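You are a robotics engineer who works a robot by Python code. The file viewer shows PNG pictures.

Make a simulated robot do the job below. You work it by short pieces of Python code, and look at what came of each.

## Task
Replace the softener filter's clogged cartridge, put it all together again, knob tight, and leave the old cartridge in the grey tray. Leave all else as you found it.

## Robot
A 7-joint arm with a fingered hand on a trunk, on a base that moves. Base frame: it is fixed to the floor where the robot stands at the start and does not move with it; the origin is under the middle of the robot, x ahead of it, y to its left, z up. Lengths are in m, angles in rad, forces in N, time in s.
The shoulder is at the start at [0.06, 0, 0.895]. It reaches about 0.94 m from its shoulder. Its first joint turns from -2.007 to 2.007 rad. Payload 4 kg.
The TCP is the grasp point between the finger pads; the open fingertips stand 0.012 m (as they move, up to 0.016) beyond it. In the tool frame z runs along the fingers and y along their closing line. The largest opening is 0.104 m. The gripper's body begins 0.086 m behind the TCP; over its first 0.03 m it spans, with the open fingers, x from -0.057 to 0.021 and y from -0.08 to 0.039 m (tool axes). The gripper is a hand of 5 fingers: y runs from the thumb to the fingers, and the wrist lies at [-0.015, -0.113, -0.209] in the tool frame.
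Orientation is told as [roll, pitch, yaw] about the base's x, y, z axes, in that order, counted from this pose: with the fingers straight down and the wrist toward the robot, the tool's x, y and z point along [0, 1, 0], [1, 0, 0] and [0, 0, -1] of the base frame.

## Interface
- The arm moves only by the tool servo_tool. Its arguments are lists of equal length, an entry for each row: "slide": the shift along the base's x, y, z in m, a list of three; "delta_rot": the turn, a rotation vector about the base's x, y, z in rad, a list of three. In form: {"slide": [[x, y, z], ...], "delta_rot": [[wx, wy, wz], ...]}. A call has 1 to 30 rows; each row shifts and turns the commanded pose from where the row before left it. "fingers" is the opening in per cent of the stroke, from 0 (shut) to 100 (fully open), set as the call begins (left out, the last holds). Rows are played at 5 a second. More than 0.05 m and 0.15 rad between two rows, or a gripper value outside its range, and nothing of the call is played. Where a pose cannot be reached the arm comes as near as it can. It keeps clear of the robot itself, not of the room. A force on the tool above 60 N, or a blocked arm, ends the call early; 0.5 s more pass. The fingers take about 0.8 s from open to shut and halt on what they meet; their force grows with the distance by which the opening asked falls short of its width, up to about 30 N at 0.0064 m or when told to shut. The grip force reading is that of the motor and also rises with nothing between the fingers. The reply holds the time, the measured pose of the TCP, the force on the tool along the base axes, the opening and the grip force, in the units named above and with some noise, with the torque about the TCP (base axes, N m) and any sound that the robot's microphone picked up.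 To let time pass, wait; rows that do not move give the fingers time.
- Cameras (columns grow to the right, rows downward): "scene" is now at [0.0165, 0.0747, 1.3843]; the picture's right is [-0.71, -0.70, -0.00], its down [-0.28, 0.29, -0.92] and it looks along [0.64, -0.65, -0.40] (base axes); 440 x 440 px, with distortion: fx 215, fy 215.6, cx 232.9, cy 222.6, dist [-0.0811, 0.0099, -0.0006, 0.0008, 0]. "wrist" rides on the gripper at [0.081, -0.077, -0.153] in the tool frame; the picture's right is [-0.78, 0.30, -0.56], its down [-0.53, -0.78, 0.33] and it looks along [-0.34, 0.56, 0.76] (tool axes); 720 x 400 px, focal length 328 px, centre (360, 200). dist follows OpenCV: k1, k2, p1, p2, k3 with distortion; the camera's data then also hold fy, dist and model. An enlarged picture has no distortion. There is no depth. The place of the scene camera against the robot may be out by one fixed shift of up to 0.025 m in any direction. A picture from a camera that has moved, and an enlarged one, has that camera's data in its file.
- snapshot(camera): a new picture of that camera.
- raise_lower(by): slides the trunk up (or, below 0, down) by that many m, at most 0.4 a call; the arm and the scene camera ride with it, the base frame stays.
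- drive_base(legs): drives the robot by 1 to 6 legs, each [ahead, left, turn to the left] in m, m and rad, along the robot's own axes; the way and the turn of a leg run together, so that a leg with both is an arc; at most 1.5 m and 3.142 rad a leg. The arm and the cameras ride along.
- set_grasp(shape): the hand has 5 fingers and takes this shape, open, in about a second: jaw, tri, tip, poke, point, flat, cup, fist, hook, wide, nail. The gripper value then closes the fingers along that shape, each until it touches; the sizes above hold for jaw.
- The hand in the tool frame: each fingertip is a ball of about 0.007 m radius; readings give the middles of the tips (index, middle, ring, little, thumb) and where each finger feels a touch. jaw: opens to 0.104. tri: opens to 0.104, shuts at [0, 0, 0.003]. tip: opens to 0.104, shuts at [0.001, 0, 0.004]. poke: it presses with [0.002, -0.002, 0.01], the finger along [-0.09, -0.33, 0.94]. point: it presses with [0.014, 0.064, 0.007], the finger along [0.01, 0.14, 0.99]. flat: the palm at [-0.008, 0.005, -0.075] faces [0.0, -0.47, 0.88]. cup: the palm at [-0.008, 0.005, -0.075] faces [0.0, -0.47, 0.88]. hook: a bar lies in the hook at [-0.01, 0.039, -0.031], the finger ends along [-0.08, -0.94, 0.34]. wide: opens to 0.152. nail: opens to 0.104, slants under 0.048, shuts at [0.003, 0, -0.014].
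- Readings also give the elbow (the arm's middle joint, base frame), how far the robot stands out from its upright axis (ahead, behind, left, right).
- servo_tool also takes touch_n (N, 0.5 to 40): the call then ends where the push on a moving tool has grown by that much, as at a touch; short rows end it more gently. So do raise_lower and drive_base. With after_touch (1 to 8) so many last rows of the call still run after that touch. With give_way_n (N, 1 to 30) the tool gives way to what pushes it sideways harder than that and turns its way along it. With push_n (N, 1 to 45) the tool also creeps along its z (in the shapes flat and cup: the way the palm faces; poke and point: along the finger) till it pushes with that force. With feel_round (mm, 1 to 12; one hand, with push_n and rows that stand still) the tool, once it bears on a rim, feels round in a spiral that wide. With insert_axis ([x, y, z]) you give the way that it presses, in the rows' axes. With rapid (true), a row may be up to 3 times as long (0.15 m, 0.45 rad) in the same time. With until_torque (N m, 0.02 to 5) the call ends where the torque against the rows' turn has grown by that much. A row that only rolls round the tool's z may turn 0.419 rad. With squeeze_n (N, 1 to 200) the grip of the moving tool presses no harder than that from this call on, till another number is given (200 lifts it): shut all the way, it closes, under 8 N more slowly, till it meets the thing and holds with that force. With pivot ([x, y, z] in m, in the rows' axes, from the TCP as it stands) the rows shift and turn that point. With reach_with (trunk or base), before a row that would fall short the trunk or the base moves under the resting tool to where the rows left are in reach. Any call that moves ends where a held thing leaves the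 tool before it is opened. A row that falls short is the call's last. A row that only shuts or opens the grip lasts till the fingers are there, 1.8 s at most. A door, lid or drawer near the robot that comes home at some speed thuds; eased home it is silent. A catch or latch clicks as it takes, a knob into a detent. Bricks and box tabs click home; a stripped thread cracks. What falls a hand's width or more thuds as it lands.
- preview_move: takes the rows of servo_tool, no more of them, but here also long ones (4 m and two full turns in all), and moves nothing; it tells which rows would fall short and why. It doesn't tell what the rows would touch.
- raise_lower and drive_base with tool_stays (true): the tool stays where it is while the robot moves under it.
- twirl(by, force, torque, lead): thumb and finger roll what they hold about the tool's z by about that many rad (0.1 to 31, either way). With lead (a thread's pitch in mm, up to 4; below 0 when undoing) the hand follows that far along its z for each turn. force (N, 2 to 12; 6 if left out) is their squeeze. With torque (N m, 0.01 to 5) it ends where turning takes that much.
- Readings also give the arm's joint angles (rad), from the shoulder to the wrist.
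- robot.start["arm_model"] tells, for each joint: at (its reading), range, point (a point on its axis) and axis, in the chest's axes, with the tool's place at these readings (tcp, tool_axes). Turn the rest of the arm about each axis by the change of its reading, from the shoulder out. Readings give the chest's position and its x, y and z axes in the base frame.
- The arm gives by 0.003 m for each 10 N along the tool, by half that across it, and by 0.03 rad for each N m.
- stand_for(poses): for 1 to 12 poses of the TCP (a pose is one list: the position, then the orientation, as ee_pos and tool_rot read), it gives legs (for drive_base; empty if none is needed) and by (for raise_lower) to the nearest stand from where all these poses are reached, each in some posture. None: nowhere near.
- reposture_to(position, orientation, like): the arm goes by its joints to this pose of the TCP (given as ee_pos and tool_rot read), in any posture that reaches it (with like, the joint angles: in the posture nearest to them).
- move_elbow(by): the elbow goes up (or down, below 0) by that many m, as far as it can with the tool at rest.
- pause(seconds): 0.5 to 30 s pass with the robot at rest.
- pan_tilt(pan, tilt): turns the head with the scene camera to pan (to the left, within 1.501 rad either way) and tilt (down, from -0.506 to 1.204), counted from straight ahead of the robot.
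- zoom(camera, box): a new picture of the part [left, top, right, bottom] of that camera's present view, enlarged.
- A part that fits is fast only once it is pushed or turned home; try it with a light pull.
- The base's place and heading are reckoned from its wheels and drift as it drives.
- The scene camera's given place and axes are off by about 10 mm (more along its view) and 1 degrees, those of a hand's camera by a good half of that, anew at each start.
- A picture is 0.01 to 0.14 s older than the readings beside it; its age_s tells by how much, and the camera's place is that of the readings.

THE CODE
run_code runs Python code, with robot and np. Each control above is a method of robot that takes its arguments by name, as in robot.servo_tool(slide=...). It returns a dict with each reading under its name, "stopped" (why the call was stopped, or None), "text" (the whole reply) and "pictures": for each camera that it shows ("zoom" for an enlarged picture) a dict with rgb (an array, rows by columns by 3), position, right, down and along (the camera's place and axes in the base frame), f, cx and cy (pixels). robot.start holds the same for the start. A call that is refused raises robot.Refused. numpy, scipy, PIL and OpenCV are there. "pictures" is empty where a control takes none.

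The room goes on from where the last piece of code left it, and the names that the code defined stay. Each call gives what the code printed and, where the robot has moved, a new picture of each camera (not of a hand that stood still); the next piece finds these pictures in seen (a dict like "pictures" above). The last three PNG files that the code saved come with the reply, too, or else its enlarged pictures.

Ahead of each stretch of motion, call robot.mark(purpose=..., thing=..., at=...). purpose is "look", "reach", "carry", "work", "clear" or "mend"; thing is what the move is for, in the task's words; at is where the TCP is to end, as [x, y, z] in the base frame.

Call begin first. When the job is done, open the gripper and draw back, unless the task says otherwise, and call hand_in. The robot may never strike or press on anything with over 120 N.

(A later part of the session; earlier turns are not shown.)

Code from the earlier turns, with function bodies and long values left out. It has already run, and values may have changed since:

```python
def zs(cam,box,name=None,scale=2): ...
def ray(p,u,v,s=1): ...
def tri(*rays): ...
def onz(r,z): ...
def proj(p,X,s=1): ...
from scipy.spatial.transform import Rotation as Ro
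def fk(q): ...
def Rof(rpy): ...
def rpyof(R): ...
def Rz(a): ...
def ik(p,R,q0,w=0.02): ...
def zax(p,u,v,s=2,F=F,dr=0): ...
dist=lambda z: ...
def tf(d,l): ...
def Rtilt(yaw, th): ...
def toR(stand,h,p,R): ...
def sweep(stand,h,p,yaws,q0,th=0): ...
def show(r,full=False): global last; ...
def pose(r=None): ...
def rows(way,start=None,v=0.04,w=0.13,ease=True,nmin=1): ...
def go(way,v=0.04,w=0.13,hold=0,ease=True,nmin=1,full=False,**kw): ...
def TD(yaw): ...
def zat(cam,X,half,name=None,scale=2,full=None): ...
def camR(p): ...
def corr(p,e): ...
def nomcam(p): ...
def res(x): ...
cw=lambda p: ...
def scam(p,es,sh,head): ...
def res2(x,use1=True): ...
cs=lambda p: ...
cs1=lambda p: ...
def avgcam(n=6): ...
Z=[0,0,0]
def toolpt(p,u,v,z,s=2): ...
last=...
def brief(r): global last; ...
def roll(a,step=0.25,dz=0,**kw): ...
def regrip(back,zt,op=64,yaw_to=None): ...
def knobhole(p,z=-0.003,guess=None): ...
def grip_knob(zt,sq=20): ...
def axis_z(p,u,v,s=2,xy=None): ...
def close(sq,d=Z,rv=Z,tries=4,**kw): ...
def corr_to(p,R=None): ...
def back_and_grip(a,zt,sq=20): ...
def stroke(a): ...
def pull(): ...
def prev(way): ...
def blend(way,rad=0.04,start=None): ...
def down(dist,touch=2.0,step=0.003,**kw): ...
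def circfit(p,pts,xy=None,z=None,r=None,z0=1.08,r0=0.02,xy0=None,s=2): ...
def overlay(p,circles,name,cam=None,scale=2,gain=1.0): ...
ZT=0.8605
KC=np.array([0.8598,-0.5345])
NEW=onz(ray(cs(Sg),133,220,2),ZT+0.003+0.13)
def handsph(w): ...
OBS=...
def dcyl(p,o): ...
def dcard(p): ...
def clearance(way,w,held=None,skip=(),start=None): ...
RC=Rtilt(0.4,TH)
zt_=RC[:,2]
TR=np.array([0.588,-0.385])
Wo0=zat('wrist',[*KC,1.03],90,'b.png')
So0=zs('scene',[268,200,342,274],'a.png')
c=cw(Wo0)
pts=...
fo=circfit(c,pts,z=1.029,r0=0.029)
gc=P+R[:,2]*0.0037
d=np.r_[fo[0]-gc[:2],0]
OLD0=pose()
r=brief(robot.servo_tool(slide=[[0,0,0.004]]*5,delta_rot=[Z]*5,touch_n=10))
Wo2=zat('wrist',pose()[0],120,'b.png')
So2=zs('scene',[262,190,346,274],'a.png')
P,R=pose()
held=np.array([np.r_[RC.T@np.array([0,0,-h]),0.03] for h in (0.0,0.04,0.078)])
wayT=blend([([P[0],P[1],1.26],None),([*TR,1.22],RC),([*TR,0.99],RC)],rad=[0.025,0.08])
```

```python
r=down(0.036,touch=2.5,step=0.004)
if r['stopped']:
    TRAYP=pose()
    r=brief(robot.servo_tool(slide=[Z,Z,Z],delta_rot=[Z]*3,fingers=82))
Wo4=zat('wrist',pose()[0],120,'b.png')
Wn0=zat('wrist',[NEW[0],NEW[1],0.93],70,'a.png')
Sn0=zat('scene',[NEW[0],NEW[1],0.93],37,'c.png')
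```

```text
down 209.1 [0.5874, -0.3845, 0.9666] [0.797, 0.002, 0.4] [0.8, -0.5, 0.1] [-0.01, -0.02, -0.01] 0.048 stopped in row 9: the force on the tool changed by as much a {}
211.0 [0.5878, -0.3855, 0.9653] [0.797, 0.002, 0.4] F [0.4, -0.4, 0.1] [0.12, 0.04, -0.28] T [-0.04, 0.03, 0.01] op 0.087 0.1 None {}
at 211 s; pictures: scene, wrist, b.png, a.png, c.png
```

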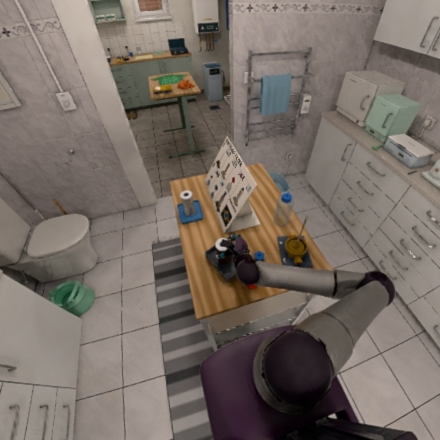

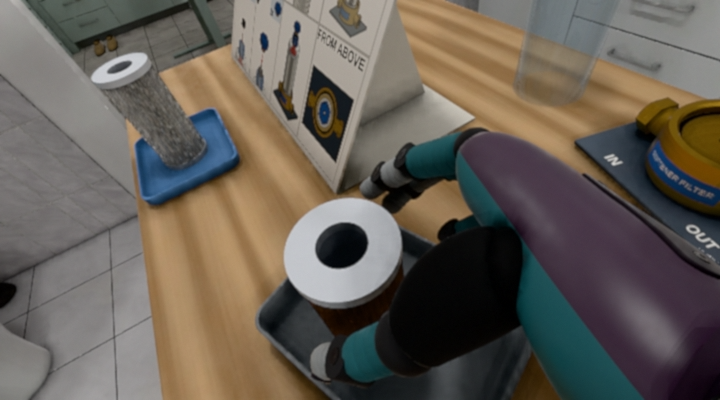

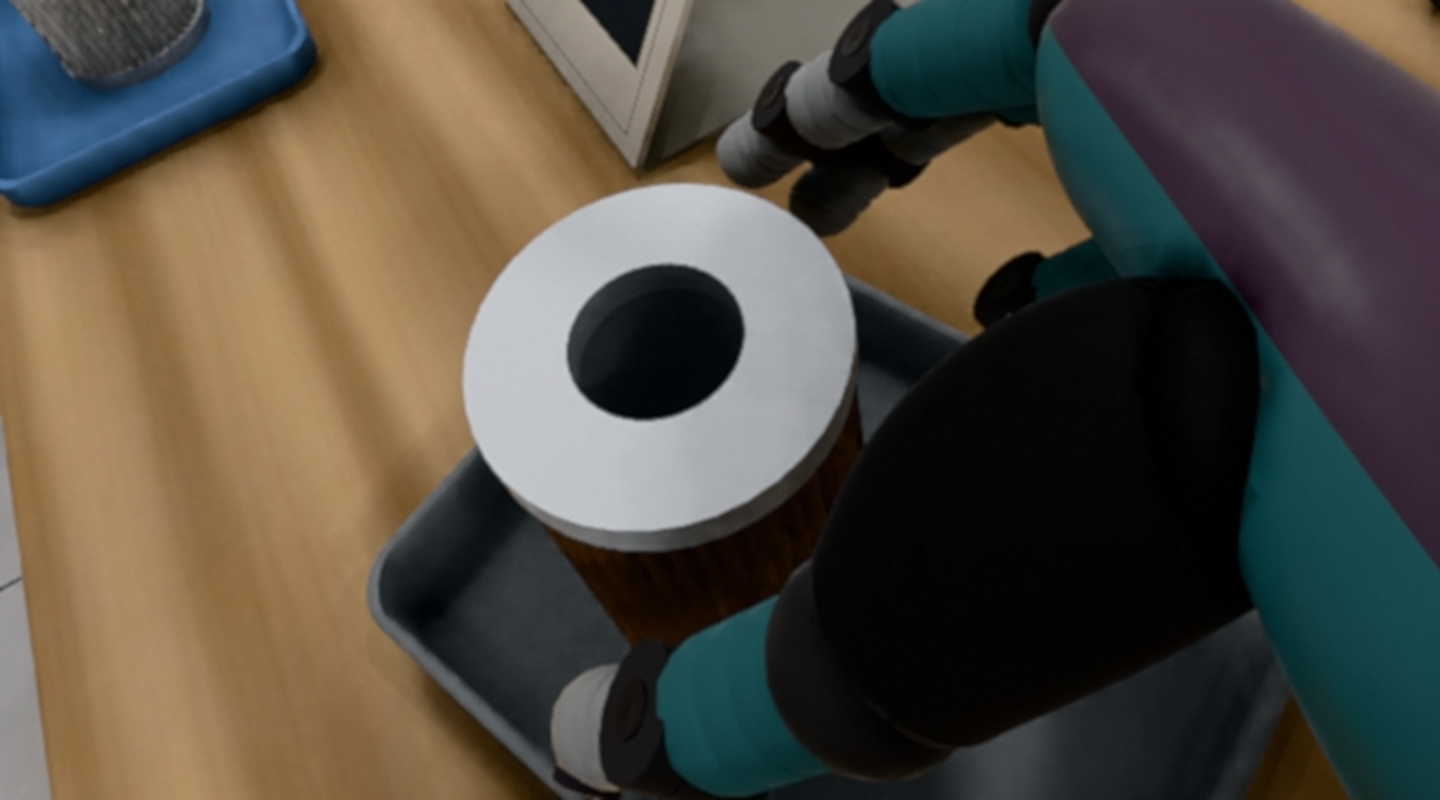

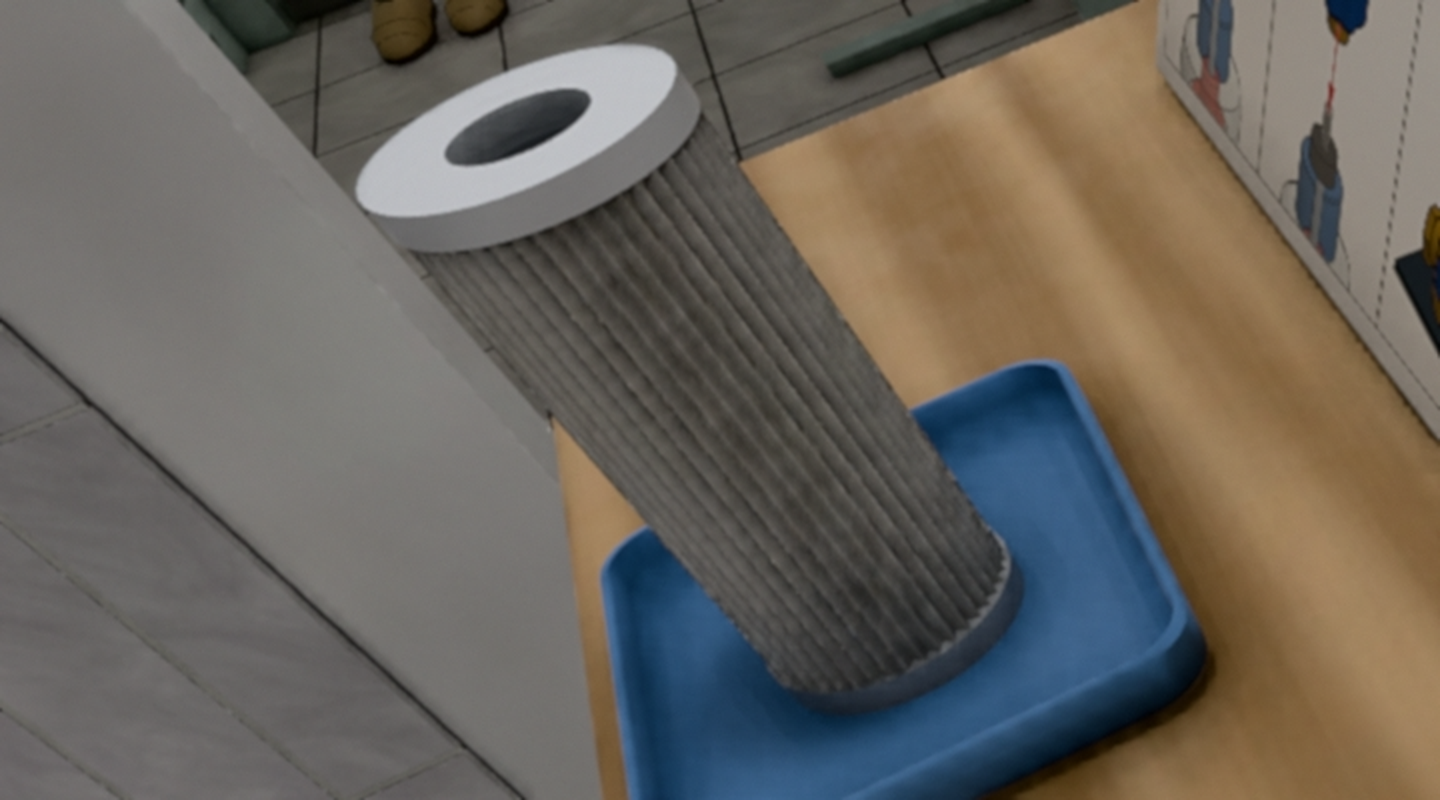

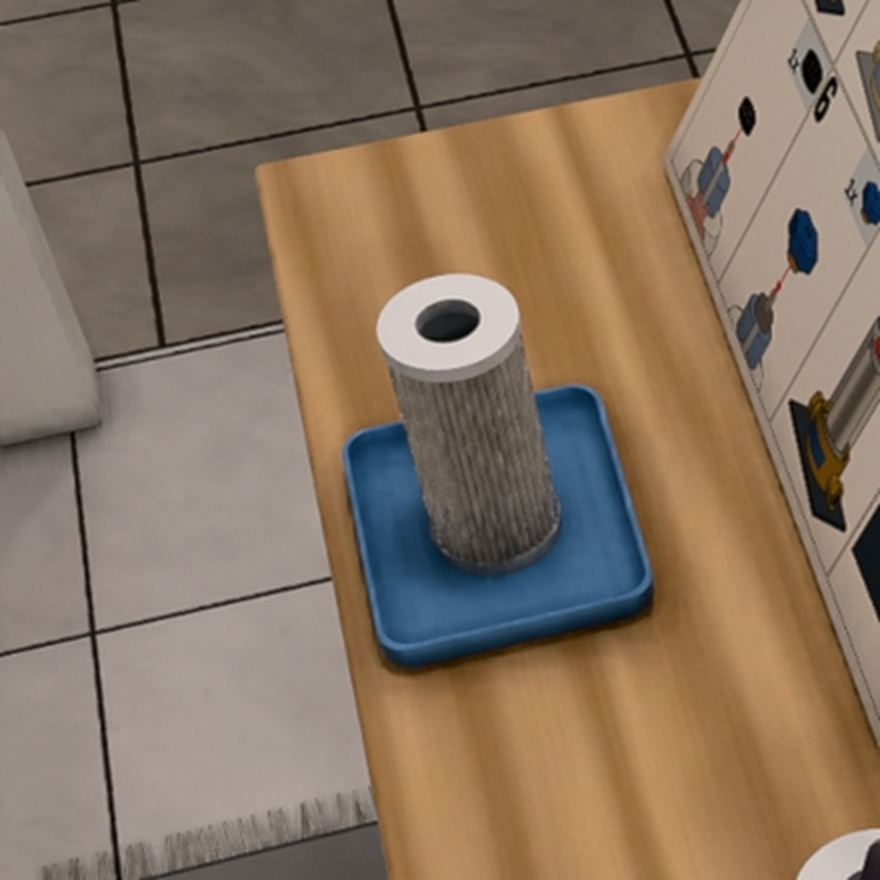

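```python
print(tri(ray(cw(Wn0),518,126,2),ray(cs(Sn0),448,320,2)))
print(onz(ray(cw(Wn0),518,126,2),0.989),onz(ray(cs(Sn0),448,320,2),0.989))
print(circfit(cw(Wn0),[(357,190),(400,128),(500,72),(620,44),(676,68),(640,125),(540,182),(410,216)],r=0.03,z0=0.99))
NEW=np.array([0.603,-0.036,0.989])
OBS['oldtray']=(TR+[-0.004,0.002],ZT,0.99,0.03);OBS['new']=(NEW[:2],ZT,0.989,0.03)
GN=np.array([NEW[0],NEW[1],0.989-0.023])-zt_*0.0037
P,R=pose()
wayN=blend([(P-zt_*0.025+[0,0,0.06],None),(np.r_[0.60,-0.25,1.085],RC),(GN-zt_*0.09,RC),(GN-zt_*0.06,RC)],rad=[0.025,0.08,0.02])
clearance(wayN+[(GN,RC)],0.086)
def armpath(way,q=None):
    q=np.array(last['joint angles']) if q is None else q
    st=(0.4135+0.007,-0.882,1.221);out=[]
    P,R=pose();sl,dr=rows(way,v=0.04,w=0.15,ease=False)
    for a,b in zip(sl,dr):
        P=P+a;R=Ro.from_rotvec(b).as_matrix()@R
        pp,RR=toR(st,0.35,P,R);q,e=ik(pp,RR,q,0.05);pts=fk(q)[2]
        Wp=lambda x:Rz(st[2])@x+[st[0],st[1],0.35]
        out.append((q,Wp(pts[3]),Wp(pts[5])))
    return out
for q,e,w in armpath(wayN+[(GN,RC)])[::2]: print(q,e,w)
```

```text
(array([ 0.6077, -0.0298,  0.9874]), [0.0024235453132456703, 0.0024235453132455923])
[ 0.6096 -0.0324  0.989 ] [ 0.6044 -0.0322  0.989 ]
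(array([ 0.6101, -0.0297]), np.float64(0.9882), 0.03, np.float64(0.00069))
{'rod': (0.199, 18, 0.15), 'base': (0.157, 16, 0.0), 'bowl': (0.226, 7, 0.18), 'new': (0.01, 10, 0.97), 'knob': (0.097, 16, 0.0), 'cap': (0.108, 16, 0.0), 'oldtray': (0.008, 10, 0.03), 'card': (0.097, 7, 0.42), 'table': (0.09, 5, 0.98)}
[ 1.291   1.8281  1.2615  2.3053  0.2299 -1.1768 -0.7495] [ 0.7784 -0.8493  1.1563] [ 0.5494 -0.5853  1.1396]
[ 1.1744  1.7305  1.4487  2.2377  0.4398 -1.2138 -0.7885] [ 0.7859 -0.8096  1.1897] [ 0.5545 -0.5471  1.1912]
[ 0.9789  1.6947  1.5298  2.006   0.5236 -1.1849 -0.8257] [ 0.778  -0.7424  1.2021] [ 0.5583 -0.47    1.2076]
[ 0.8056  1.694   1.5469  1.7299  0.5497 -1.0919 -0.8783] [ 0.7586 -0.6854  1.2023] [ 0.568  -0.392   1.2011]
[ 0.6368  1.7189  1.5424  1.4175  0.5615 -0.9547 -0.9404] [ 0.7295 -0.6347  1.1937] [ 0.5818 -0.318   1.1762]
[ 0.4441  1.7742  1.5318  1.1082  0.5391 -0.8247 -0.9571] [ 0.6852 -0.5853  1.1747] [ 0.5732 -0.2567  1.1313]
at 211 s; pictures: none, as the robot has not moved
```

```python
NEW=np.array([0.608,-0.031,0.988]);OBS['new']=(NEW[:2],ZT,0.989,0.03)
GN=np.array([NEW[0],NEW[1],0.988-0.024])-zt_*0.0037
robot.mark(purpose='reach',thing='new cartridge on the blue tray',at=GN.tolist())
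P,R=pose()
wayN=blend([(P-zt_*0.03+[-0.001,0,0.06],None),(np.r_[0.60,-0.25,1.085],RC),(GN-zt_*0.09,RC),(GN-zt_*0.05,RC)],rad=[0.025,0.08,0.02])
go(wayN,hold=1)
Wn1=zat('wrist',NEW,90,'b.png')
print(last['joint angles'],last['elbow'])
```

```text
{'clock': 214.2, 'ee_pos': [0.6231, -0.0673, 1.0031], 'tool_rot': [0.802, -0.006, 0.398], 'wrist_force': [0.8, -0.5, -0.1], 'torque': [-0.01, -0.02, 0.01], 'opening': 0.087, 'grip_force': 0.0} STOP: None
    joints allow a turn about the tool's z of : [1.396, -1.222]
[0.466, 1.754, 1.517, 1.131, 0.548, -0.824, -0.955] [0.6816, -0.591, 1.178]
at 214 s; pictures: scene, wrist, b.png
```

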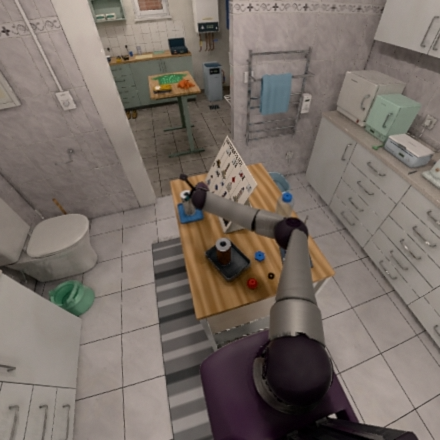

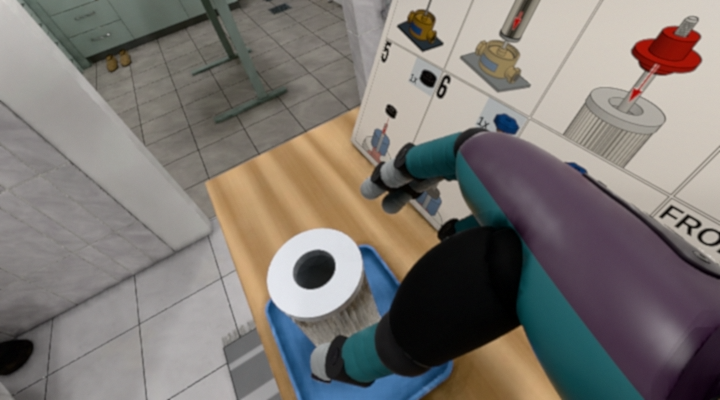

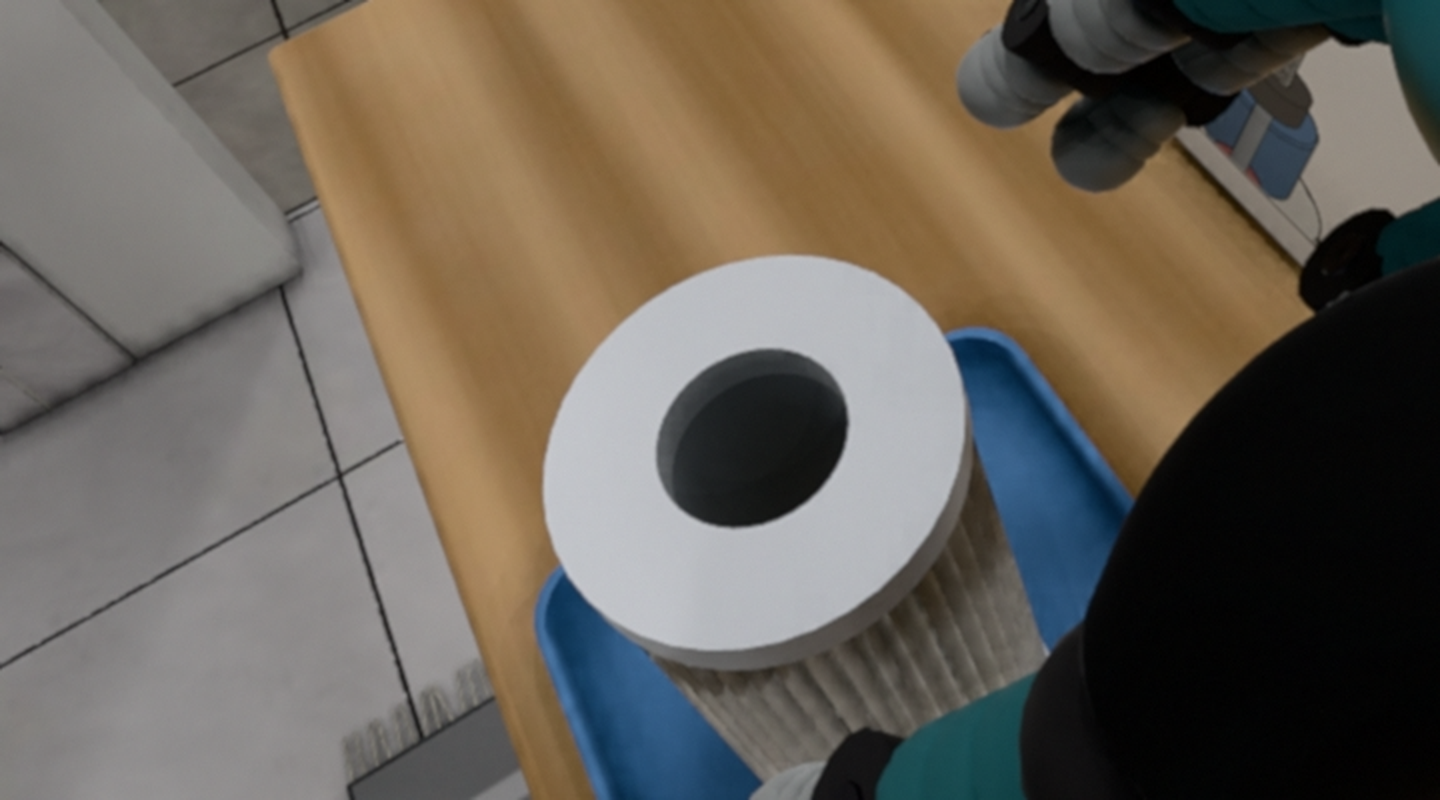

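```python
pts=[(543,485),(575,380),(660,292),(790,254),(890,282),(950,345),(967,420),(940,520),(850,610),(725,650),(620,628),(560,560)]
f1=circfit(cw(Wn1),pts,r=0.0298,z0=0.99);print(f1,circfit(cw(Wn1),pts,z=0.988,r0=0.03))
NEW=np.r_[f1[0],f1[1]]
GN=NEW-[0,0,0.025]-zt_*0.0037+RC[:,1]*0.001
go([(GN,RC)],v=0.015,hold=1)
Wn2=zat('wrist',NEW,90,'b.png');print(GN)
```

```text
(array([ 0.6091, -0.0366]), np.float64(0.9867), 0.0298, np.float64(0.00025)) (array([ 0.6088, -0.0374]), 0.988, np.float64(0.0296), np.float64(0.00025))
{'clock': 215.9, 'ee_pos': [0.6119, -0.0366, 0.965], 'tool_rot': [0.802, -0.004, 0.399], 'wrist_force': [0.0, 0.0, 0.5], 'torque': [-0.01, 0.0, 0.0], 'opening': 0.087, 'grip_force': 0.2} STOP: None
    joints allow a turn about the tool's z of : [1.047, -0.873]
[ 0.611  -0.0387  0.9643]
at 216 s; pictures: scene, wrist, b.png
```

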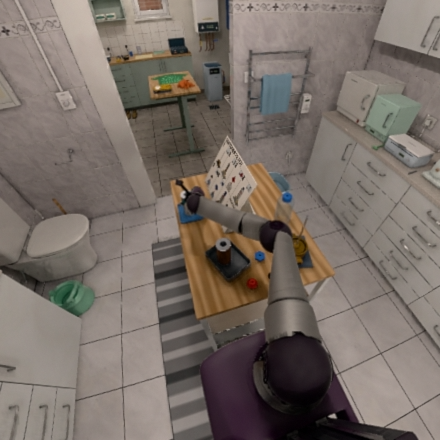

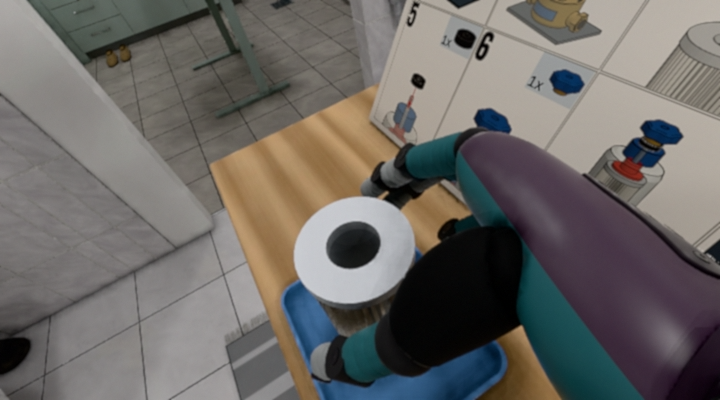

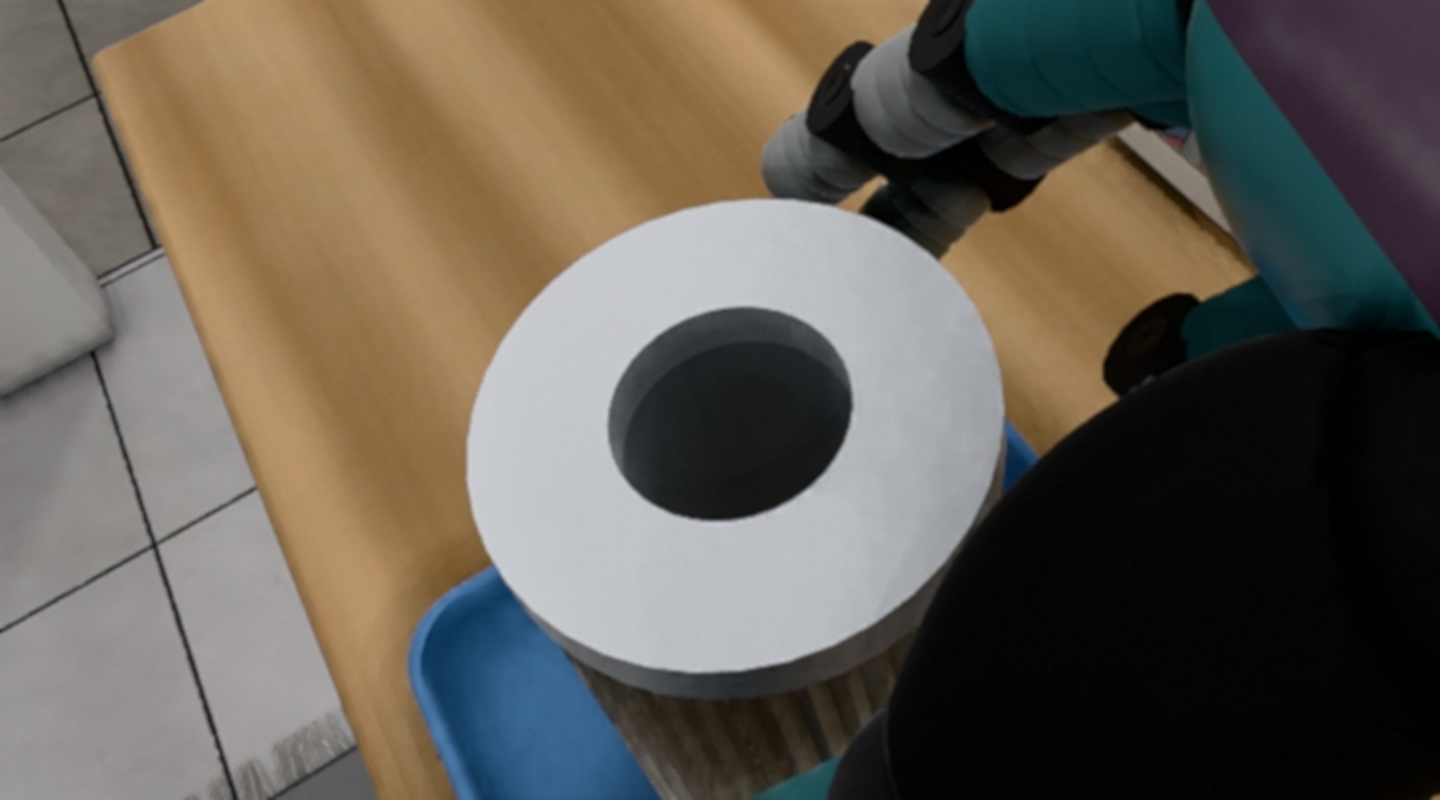

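```python
pts=[(467,470),(500,345),(600,245),(770,199),(890,228),(970,300),(1004,410),(975,525),(880,620),(720,671),(600,645),(510,575)]
f2=circfit(cw(Wn2),pts,r=0.0298,z0=0.99);print(f2)
P,R=pose();gc=P+R[:,2]*0.0037-R[:,1]*0.001
d=np.r_[f2[0]-gc[:2],0];print(d)
close(15,d*0.7 if np.linalg.norm(d)>0.0012 else Z)
Wn3=zat('wrist',NEW,90,'b.png')
```

```text
(array([ 0.6096, -0.0371]), np.float64(0.9865), 0.0298, np.float64(0.0004))
[-0.0003 -0.0026  0.    ]
218.5 [0.6108, -0.0389, 0.9634] [0.802, -0.004, 0.399] F [-0.3, 0.3, 0.1] [0.13, 0.1, 0.29] T [0.02, -0.04, -0.01] op 0.0484 15.0 None {}
   touch [[0.0086, 0.0226, 0.0037], [-0.0084, 0.0234, 0.004], None, None, [0.0006, -0.0338, 0.0029]] tips [[0.009, 0.0269, 0.0034], [-0.0082, 0.0278, 0.0044], [-0.0009, -0.0379, 0.0028]]
at 218 s; pictures: scene, wrist, b.png
```

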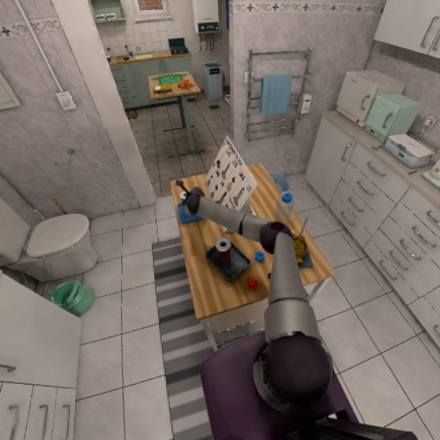

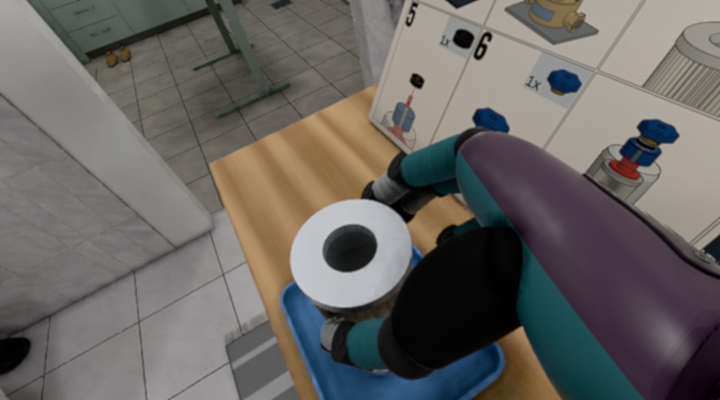

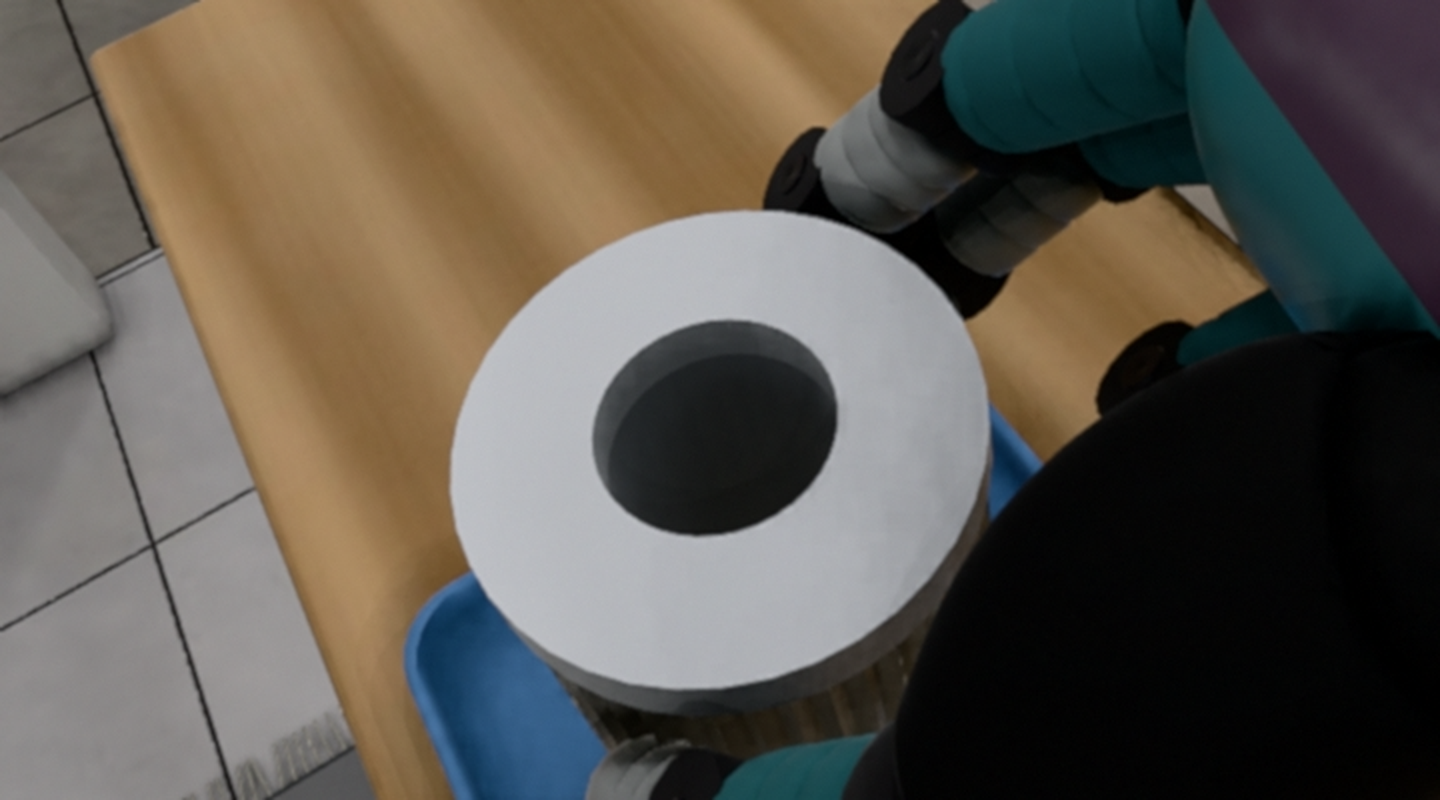

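```python
robot.mark(purpose='carry',thing='new cartridge onto the rod',at=OLD0[0].tolist())
P,R=pose();OBS.pop('new')
top=np.array([0.8625,-0.5378,1.222])
wayB=blend([([P[0],P[1],1.13],None),([0.63,-0.36,1.25],RC),([top[0],top[1],1.25],RC),(top,RC)],rad=[0.06,0.1,0.014])
clearance(wayB,0.06,held)
prev([([P[0],P[1],1.13],None),([0.63,-0.36,1.25],RC),([top[0],top[1],1.25],RC),(top,RC),(OLD0[0],RC)])
go(wayB,v=0.035,hold=1)
print(last['joint angles'],last['elbow'])
Wn4=zat('wrist',pose()[0],120,'b.png')
Sn4=zs('scene',[268,168,352,252],'a.png')
```

```text
{'rod': (0.015, 27, 0.99), 'base': (0.201, 27, 0.99), 'bowl': (0.154, 27, 0.99), 'knob': (0.256, 27, 0.78), 'cap': (0.284, 27, 0.71), 'oldtray': (0.119, 23, 0.0), 'card': (0.101, 16, 0.0), 'table': (0.003, 27, 0.0)}
every row is in reach

{'clock': 224.0, 'ee_pos': [0.8619, -0.5391, 1.2226], 'tool_rot': [0.798, 0.006, 0.399], 'wrist_force': [0.7, -0.9, -0.8], 'torque': [-0.02, -0.06, 0.0], 'opening': 0.0477, 'grip_force': 14.9} STOP: None
    touch : [[0.0092, 0.0235, 0.0042], [-0.0081, 0.0224, 0.0035], None, None, [0.0005, -0.0323, 0.0023]]
    joints allow a turn about the tool's z of : [5.585, -0.524]
[1.819, 1.737, 2.054, 1.902, 1.47, -1.107, -2.007] [0.7185, -1.0185, 1.1851]
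at 224 s; pictures: scene, wrist, b.png, a.png
```

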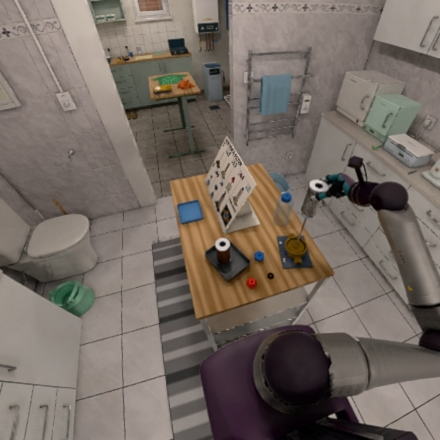

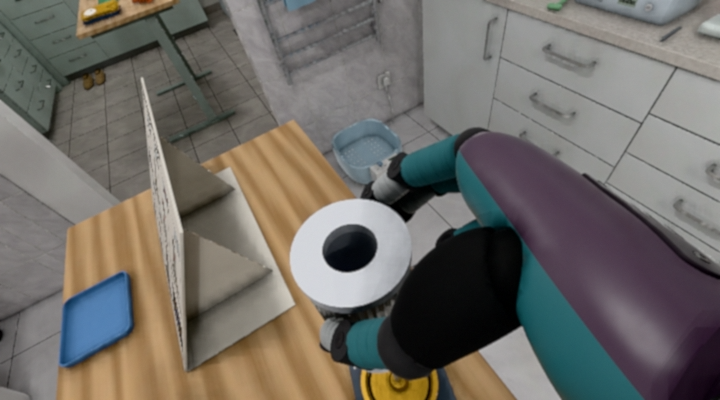

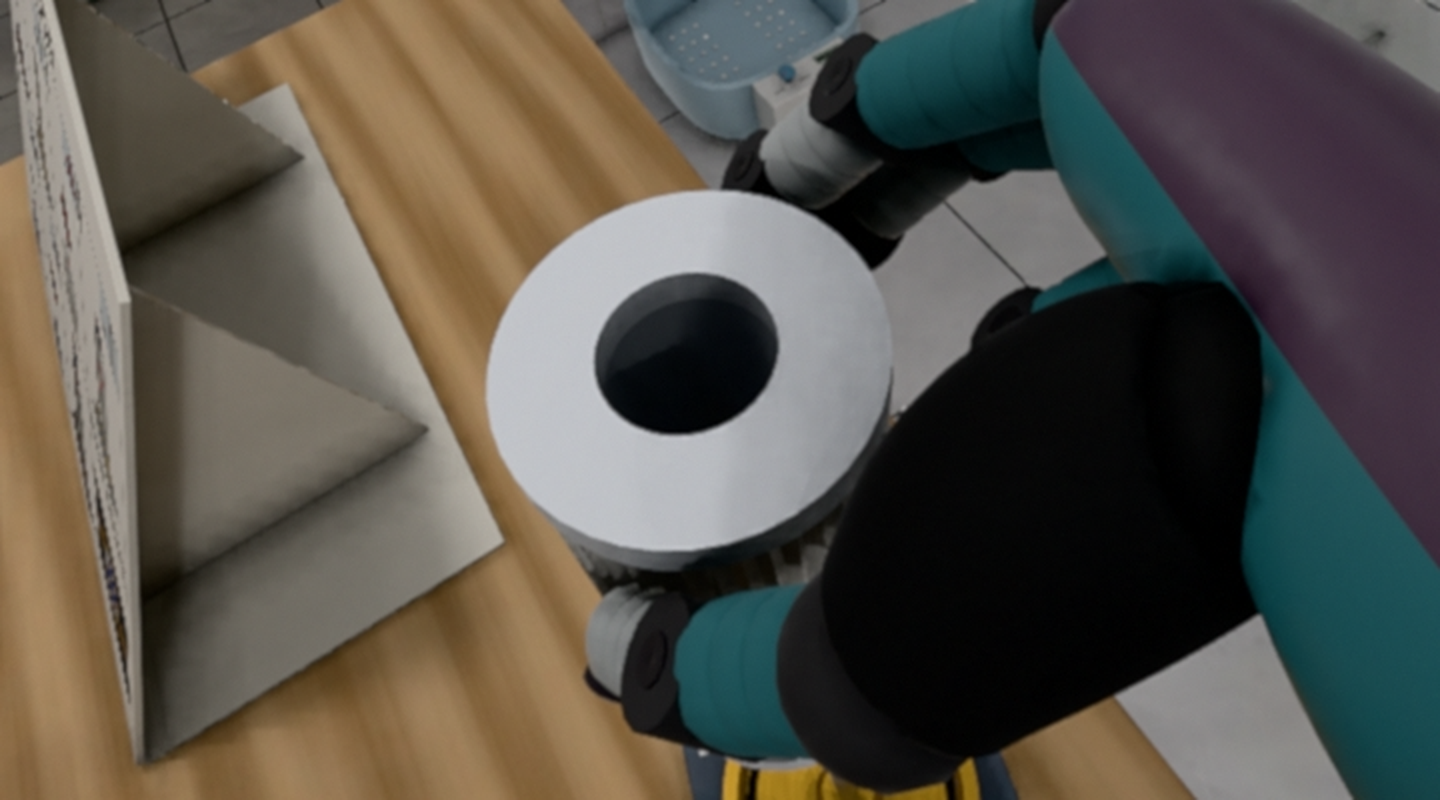

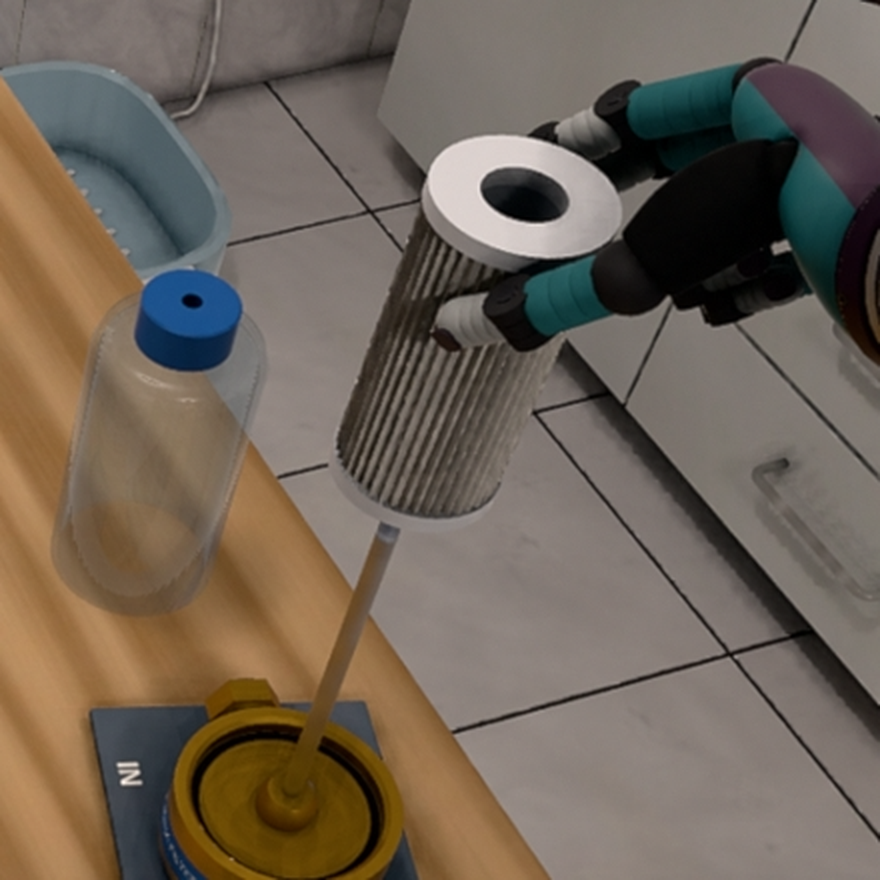

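```python
c=cs(Sn4)
print('top',onz(ray(c,525,195,2),1.2226+0.023))
print('bot',circfit(c,[(330,468),(345,496),(385,523),(430,531),(470,523),(497,497)],z=1.2226+0.023-0.125,r=0.03))
print('rod low',onz(ray(c,292,793,2),0.915), 'rod',axis_z(c,388,535,xy=KC))
c=cs(So2)
print('old top',onz(ray(c,504,162,2),1.1362+0.0225))
print('old bot',circfit(c,[(339,385),(352,416),(390,444),(430,451),(465,444),(491,417)],z=1.1362+0.0225-0.125,r=0.03))
print('rod low',onz(ray(c,353,568,2),0.915))
print('w top',circfit(cw(Wn4),[(486,390),(515,290),(600,218),(710,190),(810,214),(870,270),(892,350),(870,440),(790,520),(680,551),(590,535),(520,480)],r=0.0298,z0=1.245))
print('w old top',circfit(cw(Wo2),[(478,380),(505,285),(590,215),(700,188),(795,210),(855,265),(876,345),(855,432),(775,510),(665,541),(580,527),(510,475)],r=0.0298,z0=1.16))
overlay(Sn4,[([*KC,1.1206],0.03),([*KC,1.2456],0.03),([*KC,1.099],0.004,(255,0,0))],'a.png',cam=cs(Sn4))
```

```text
top [ 0.8614 -0.5365  1.2456]
bot (array([ 0.8585, -0.5352]), 1.1206, 0.03, np.float64(0.00042))
rod low [ 0.8601 -0.535   0.915 ] rod [ 0.8598 -0.5346  1.083 ]
old top [ 0.8602 -0.5339  1.1587]
old bot (array([ 0.8598, -0.5331]), 1.0337, 0.03, np.float64(0.00074))
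rod low [ 0.8592 -0.5352  0.915 ]
w top (array([ 0.8585, -0.5394]), np.float64(1.2462), 0.0298, np.float64(0.00066))
w old top (array([ 0.8581, -0.5377]), np.float64(1.1615), 0.0298, np.float64(0.00077))
at 224 s; pictures: a.png
```

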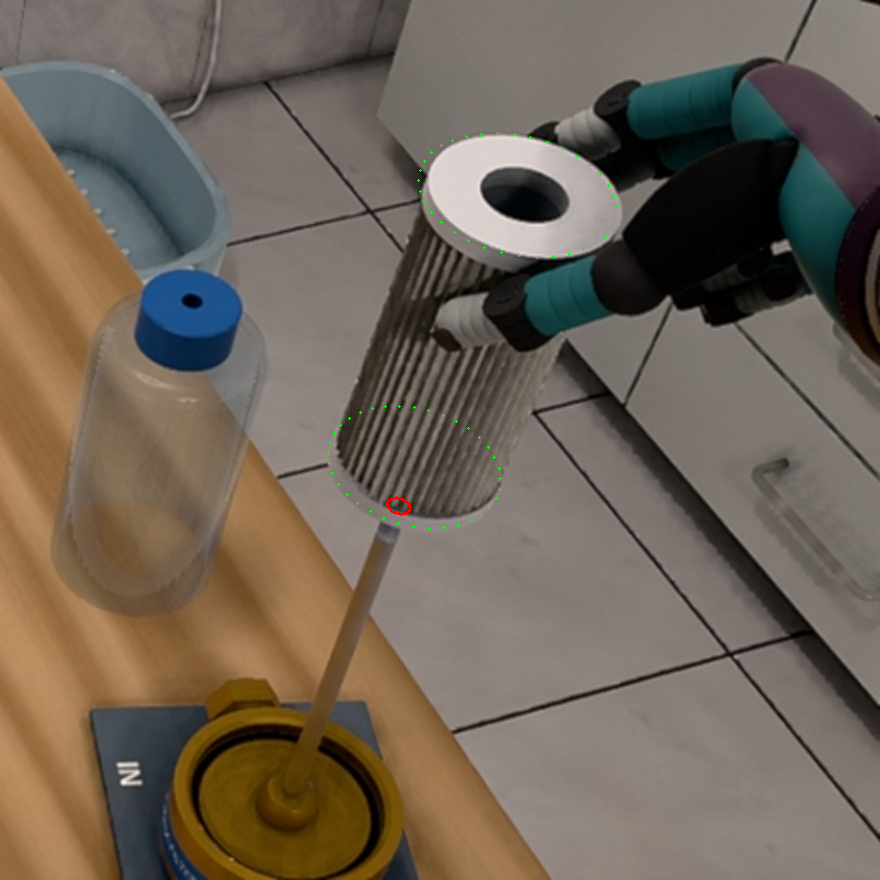

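```python
r=brief(robot.servo_tool(slide=[[0,0.0002,-0.005]]*7,delta_rot=[Z]*7,touch_n=2.5))
if not r['stopped']:
    go([([0.8625,-0.5375,1.032],RC)],v=0.025,hold=1)
Wn5=zat('wrist',pose()[0]+[0,0,0.03],110,'b.png')
Sn5=zs('scene',[268,200,342,274],'a.png')
```

```text
225.9 [0.8627, -0.5363, 1.1862] [0.798, 0.006, 0.399] F [-0.2, 0.1, -0.9] None T [0.02, -0.02, 0.0] op 0.0477 14.5 None {}
{'clock': 230.3, 'ee_pos': [0.8617, -0.5381, 1.0335], 'tool_rot': [0.799, 0.0, 0.401], 'wrist_force': [-0.2, -0.8, -1.2], 'torque': [-0.01, -0.01, -0.07], 'opening': 0.0483, 'grip_force': 15.7} STOP: None
    touch : [[0.0088, 0.0216, 0.0039], [-0.01, 0.0231, 0.0032], None, None, [-0.0003, -0.0334, 0.0033]]
    joints allow a turn about the tool's z of : [6.109, 0.0]
at 230 s; pictures: scene, wrist, b.png, a.png
```

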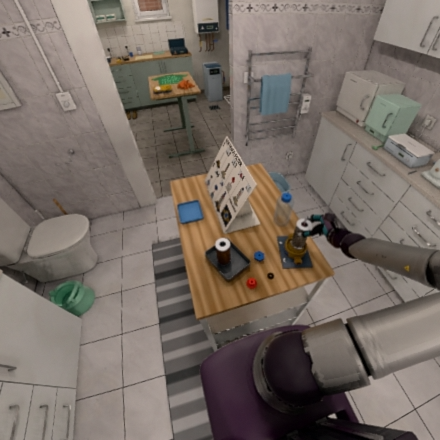

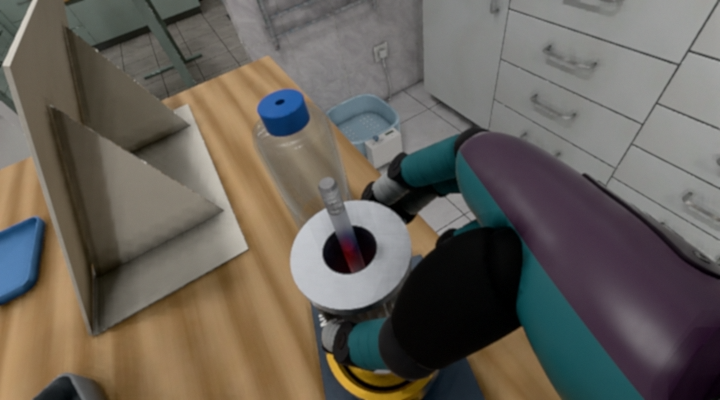

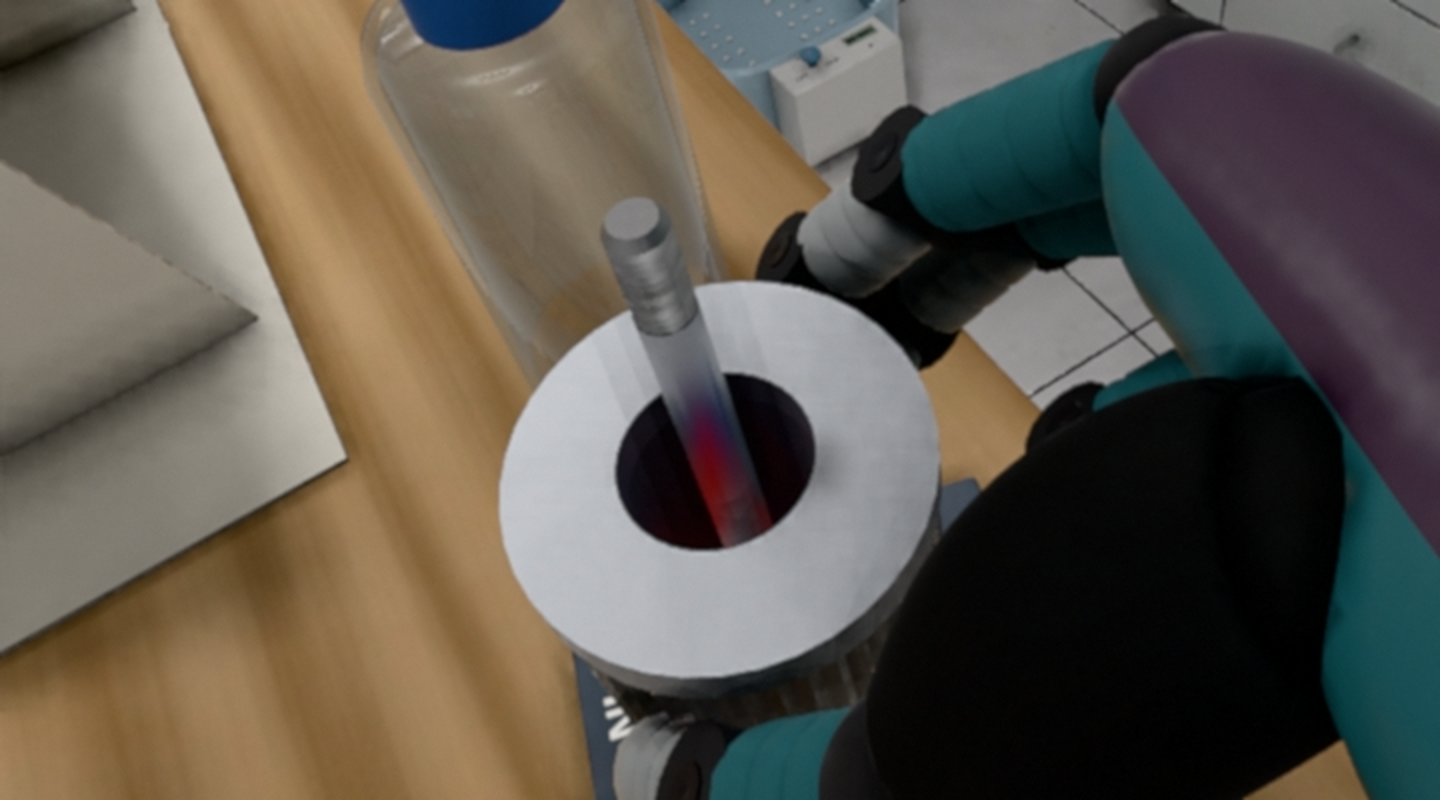

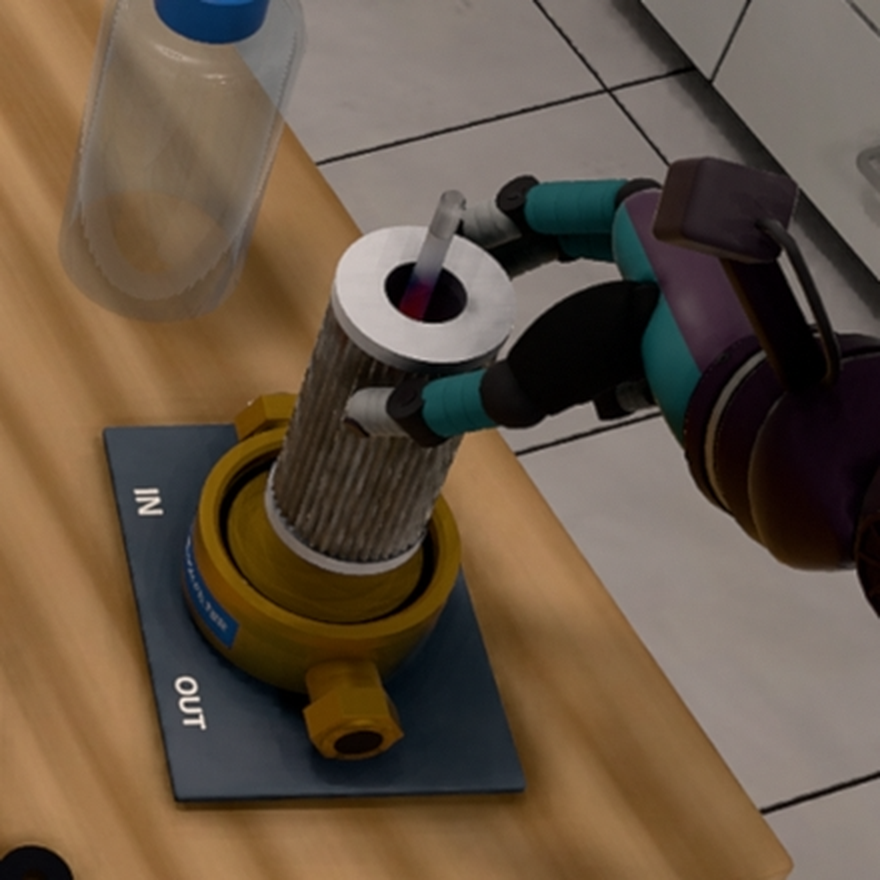

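```python
c=cs(Sn5);zb=1.0335+0.023-0.125
print('bot',circfit(c,[(265,500),(276,535),(310,564),(355,576),(395,569),(420,545)],z=zb,r=0.03),'rod',onz(ray(c,453,198,2),1.099),'top',onz(ray(c,426,293,2),zb+0.125))
print('plate',onz(ray(c,104,428,2),0.8663),onz(ray(cs(So0),102,433,2),0.8663))
c=cs(So0)
print('old bot',circfit(c,[(248,535),(260,572),(295,600),(335,610),(375,603),(403,578)],z=0.904,r=0.03),'rod',onz(ray(c,448,204,2),1.099),'top',onz(ray(c,402,339,2),1.029))
r=down(0.036,touch=4,step=0.003)
Sn6=zs('scene',[268,200,342,274],'a.png')
```

```text
bot (array([ 0.8574, -0.5383]), 0.9315, 0.03, np.float64(0.00074)) rod [ 0.859  -0.5342  1.099 ] top [ 0.857  -0.5381  1.0565]
plate [ 0.8546 -0.428   0.8663] [ 0.8544 -0.4282  0.8663]
old bot (array([ 0.861 , -0.5353]), 0.904, 0.03, np.float64(0.00036)) rod [ 0.8589 -0.5339  1.099 ] top [ 0.8606 -0.5346  1.029 ]
down 233.1 [0.8616, -0.5368, 1.0056] [0.803, -0.009, 0.398] [1.0, 1.7, -0.8] [0.08, -0.12, -0.02] 0.0485 stopped in row 11: the force on the tool changed by as much  {}
at 233 s; pictures: scene, wrist, a.png
```

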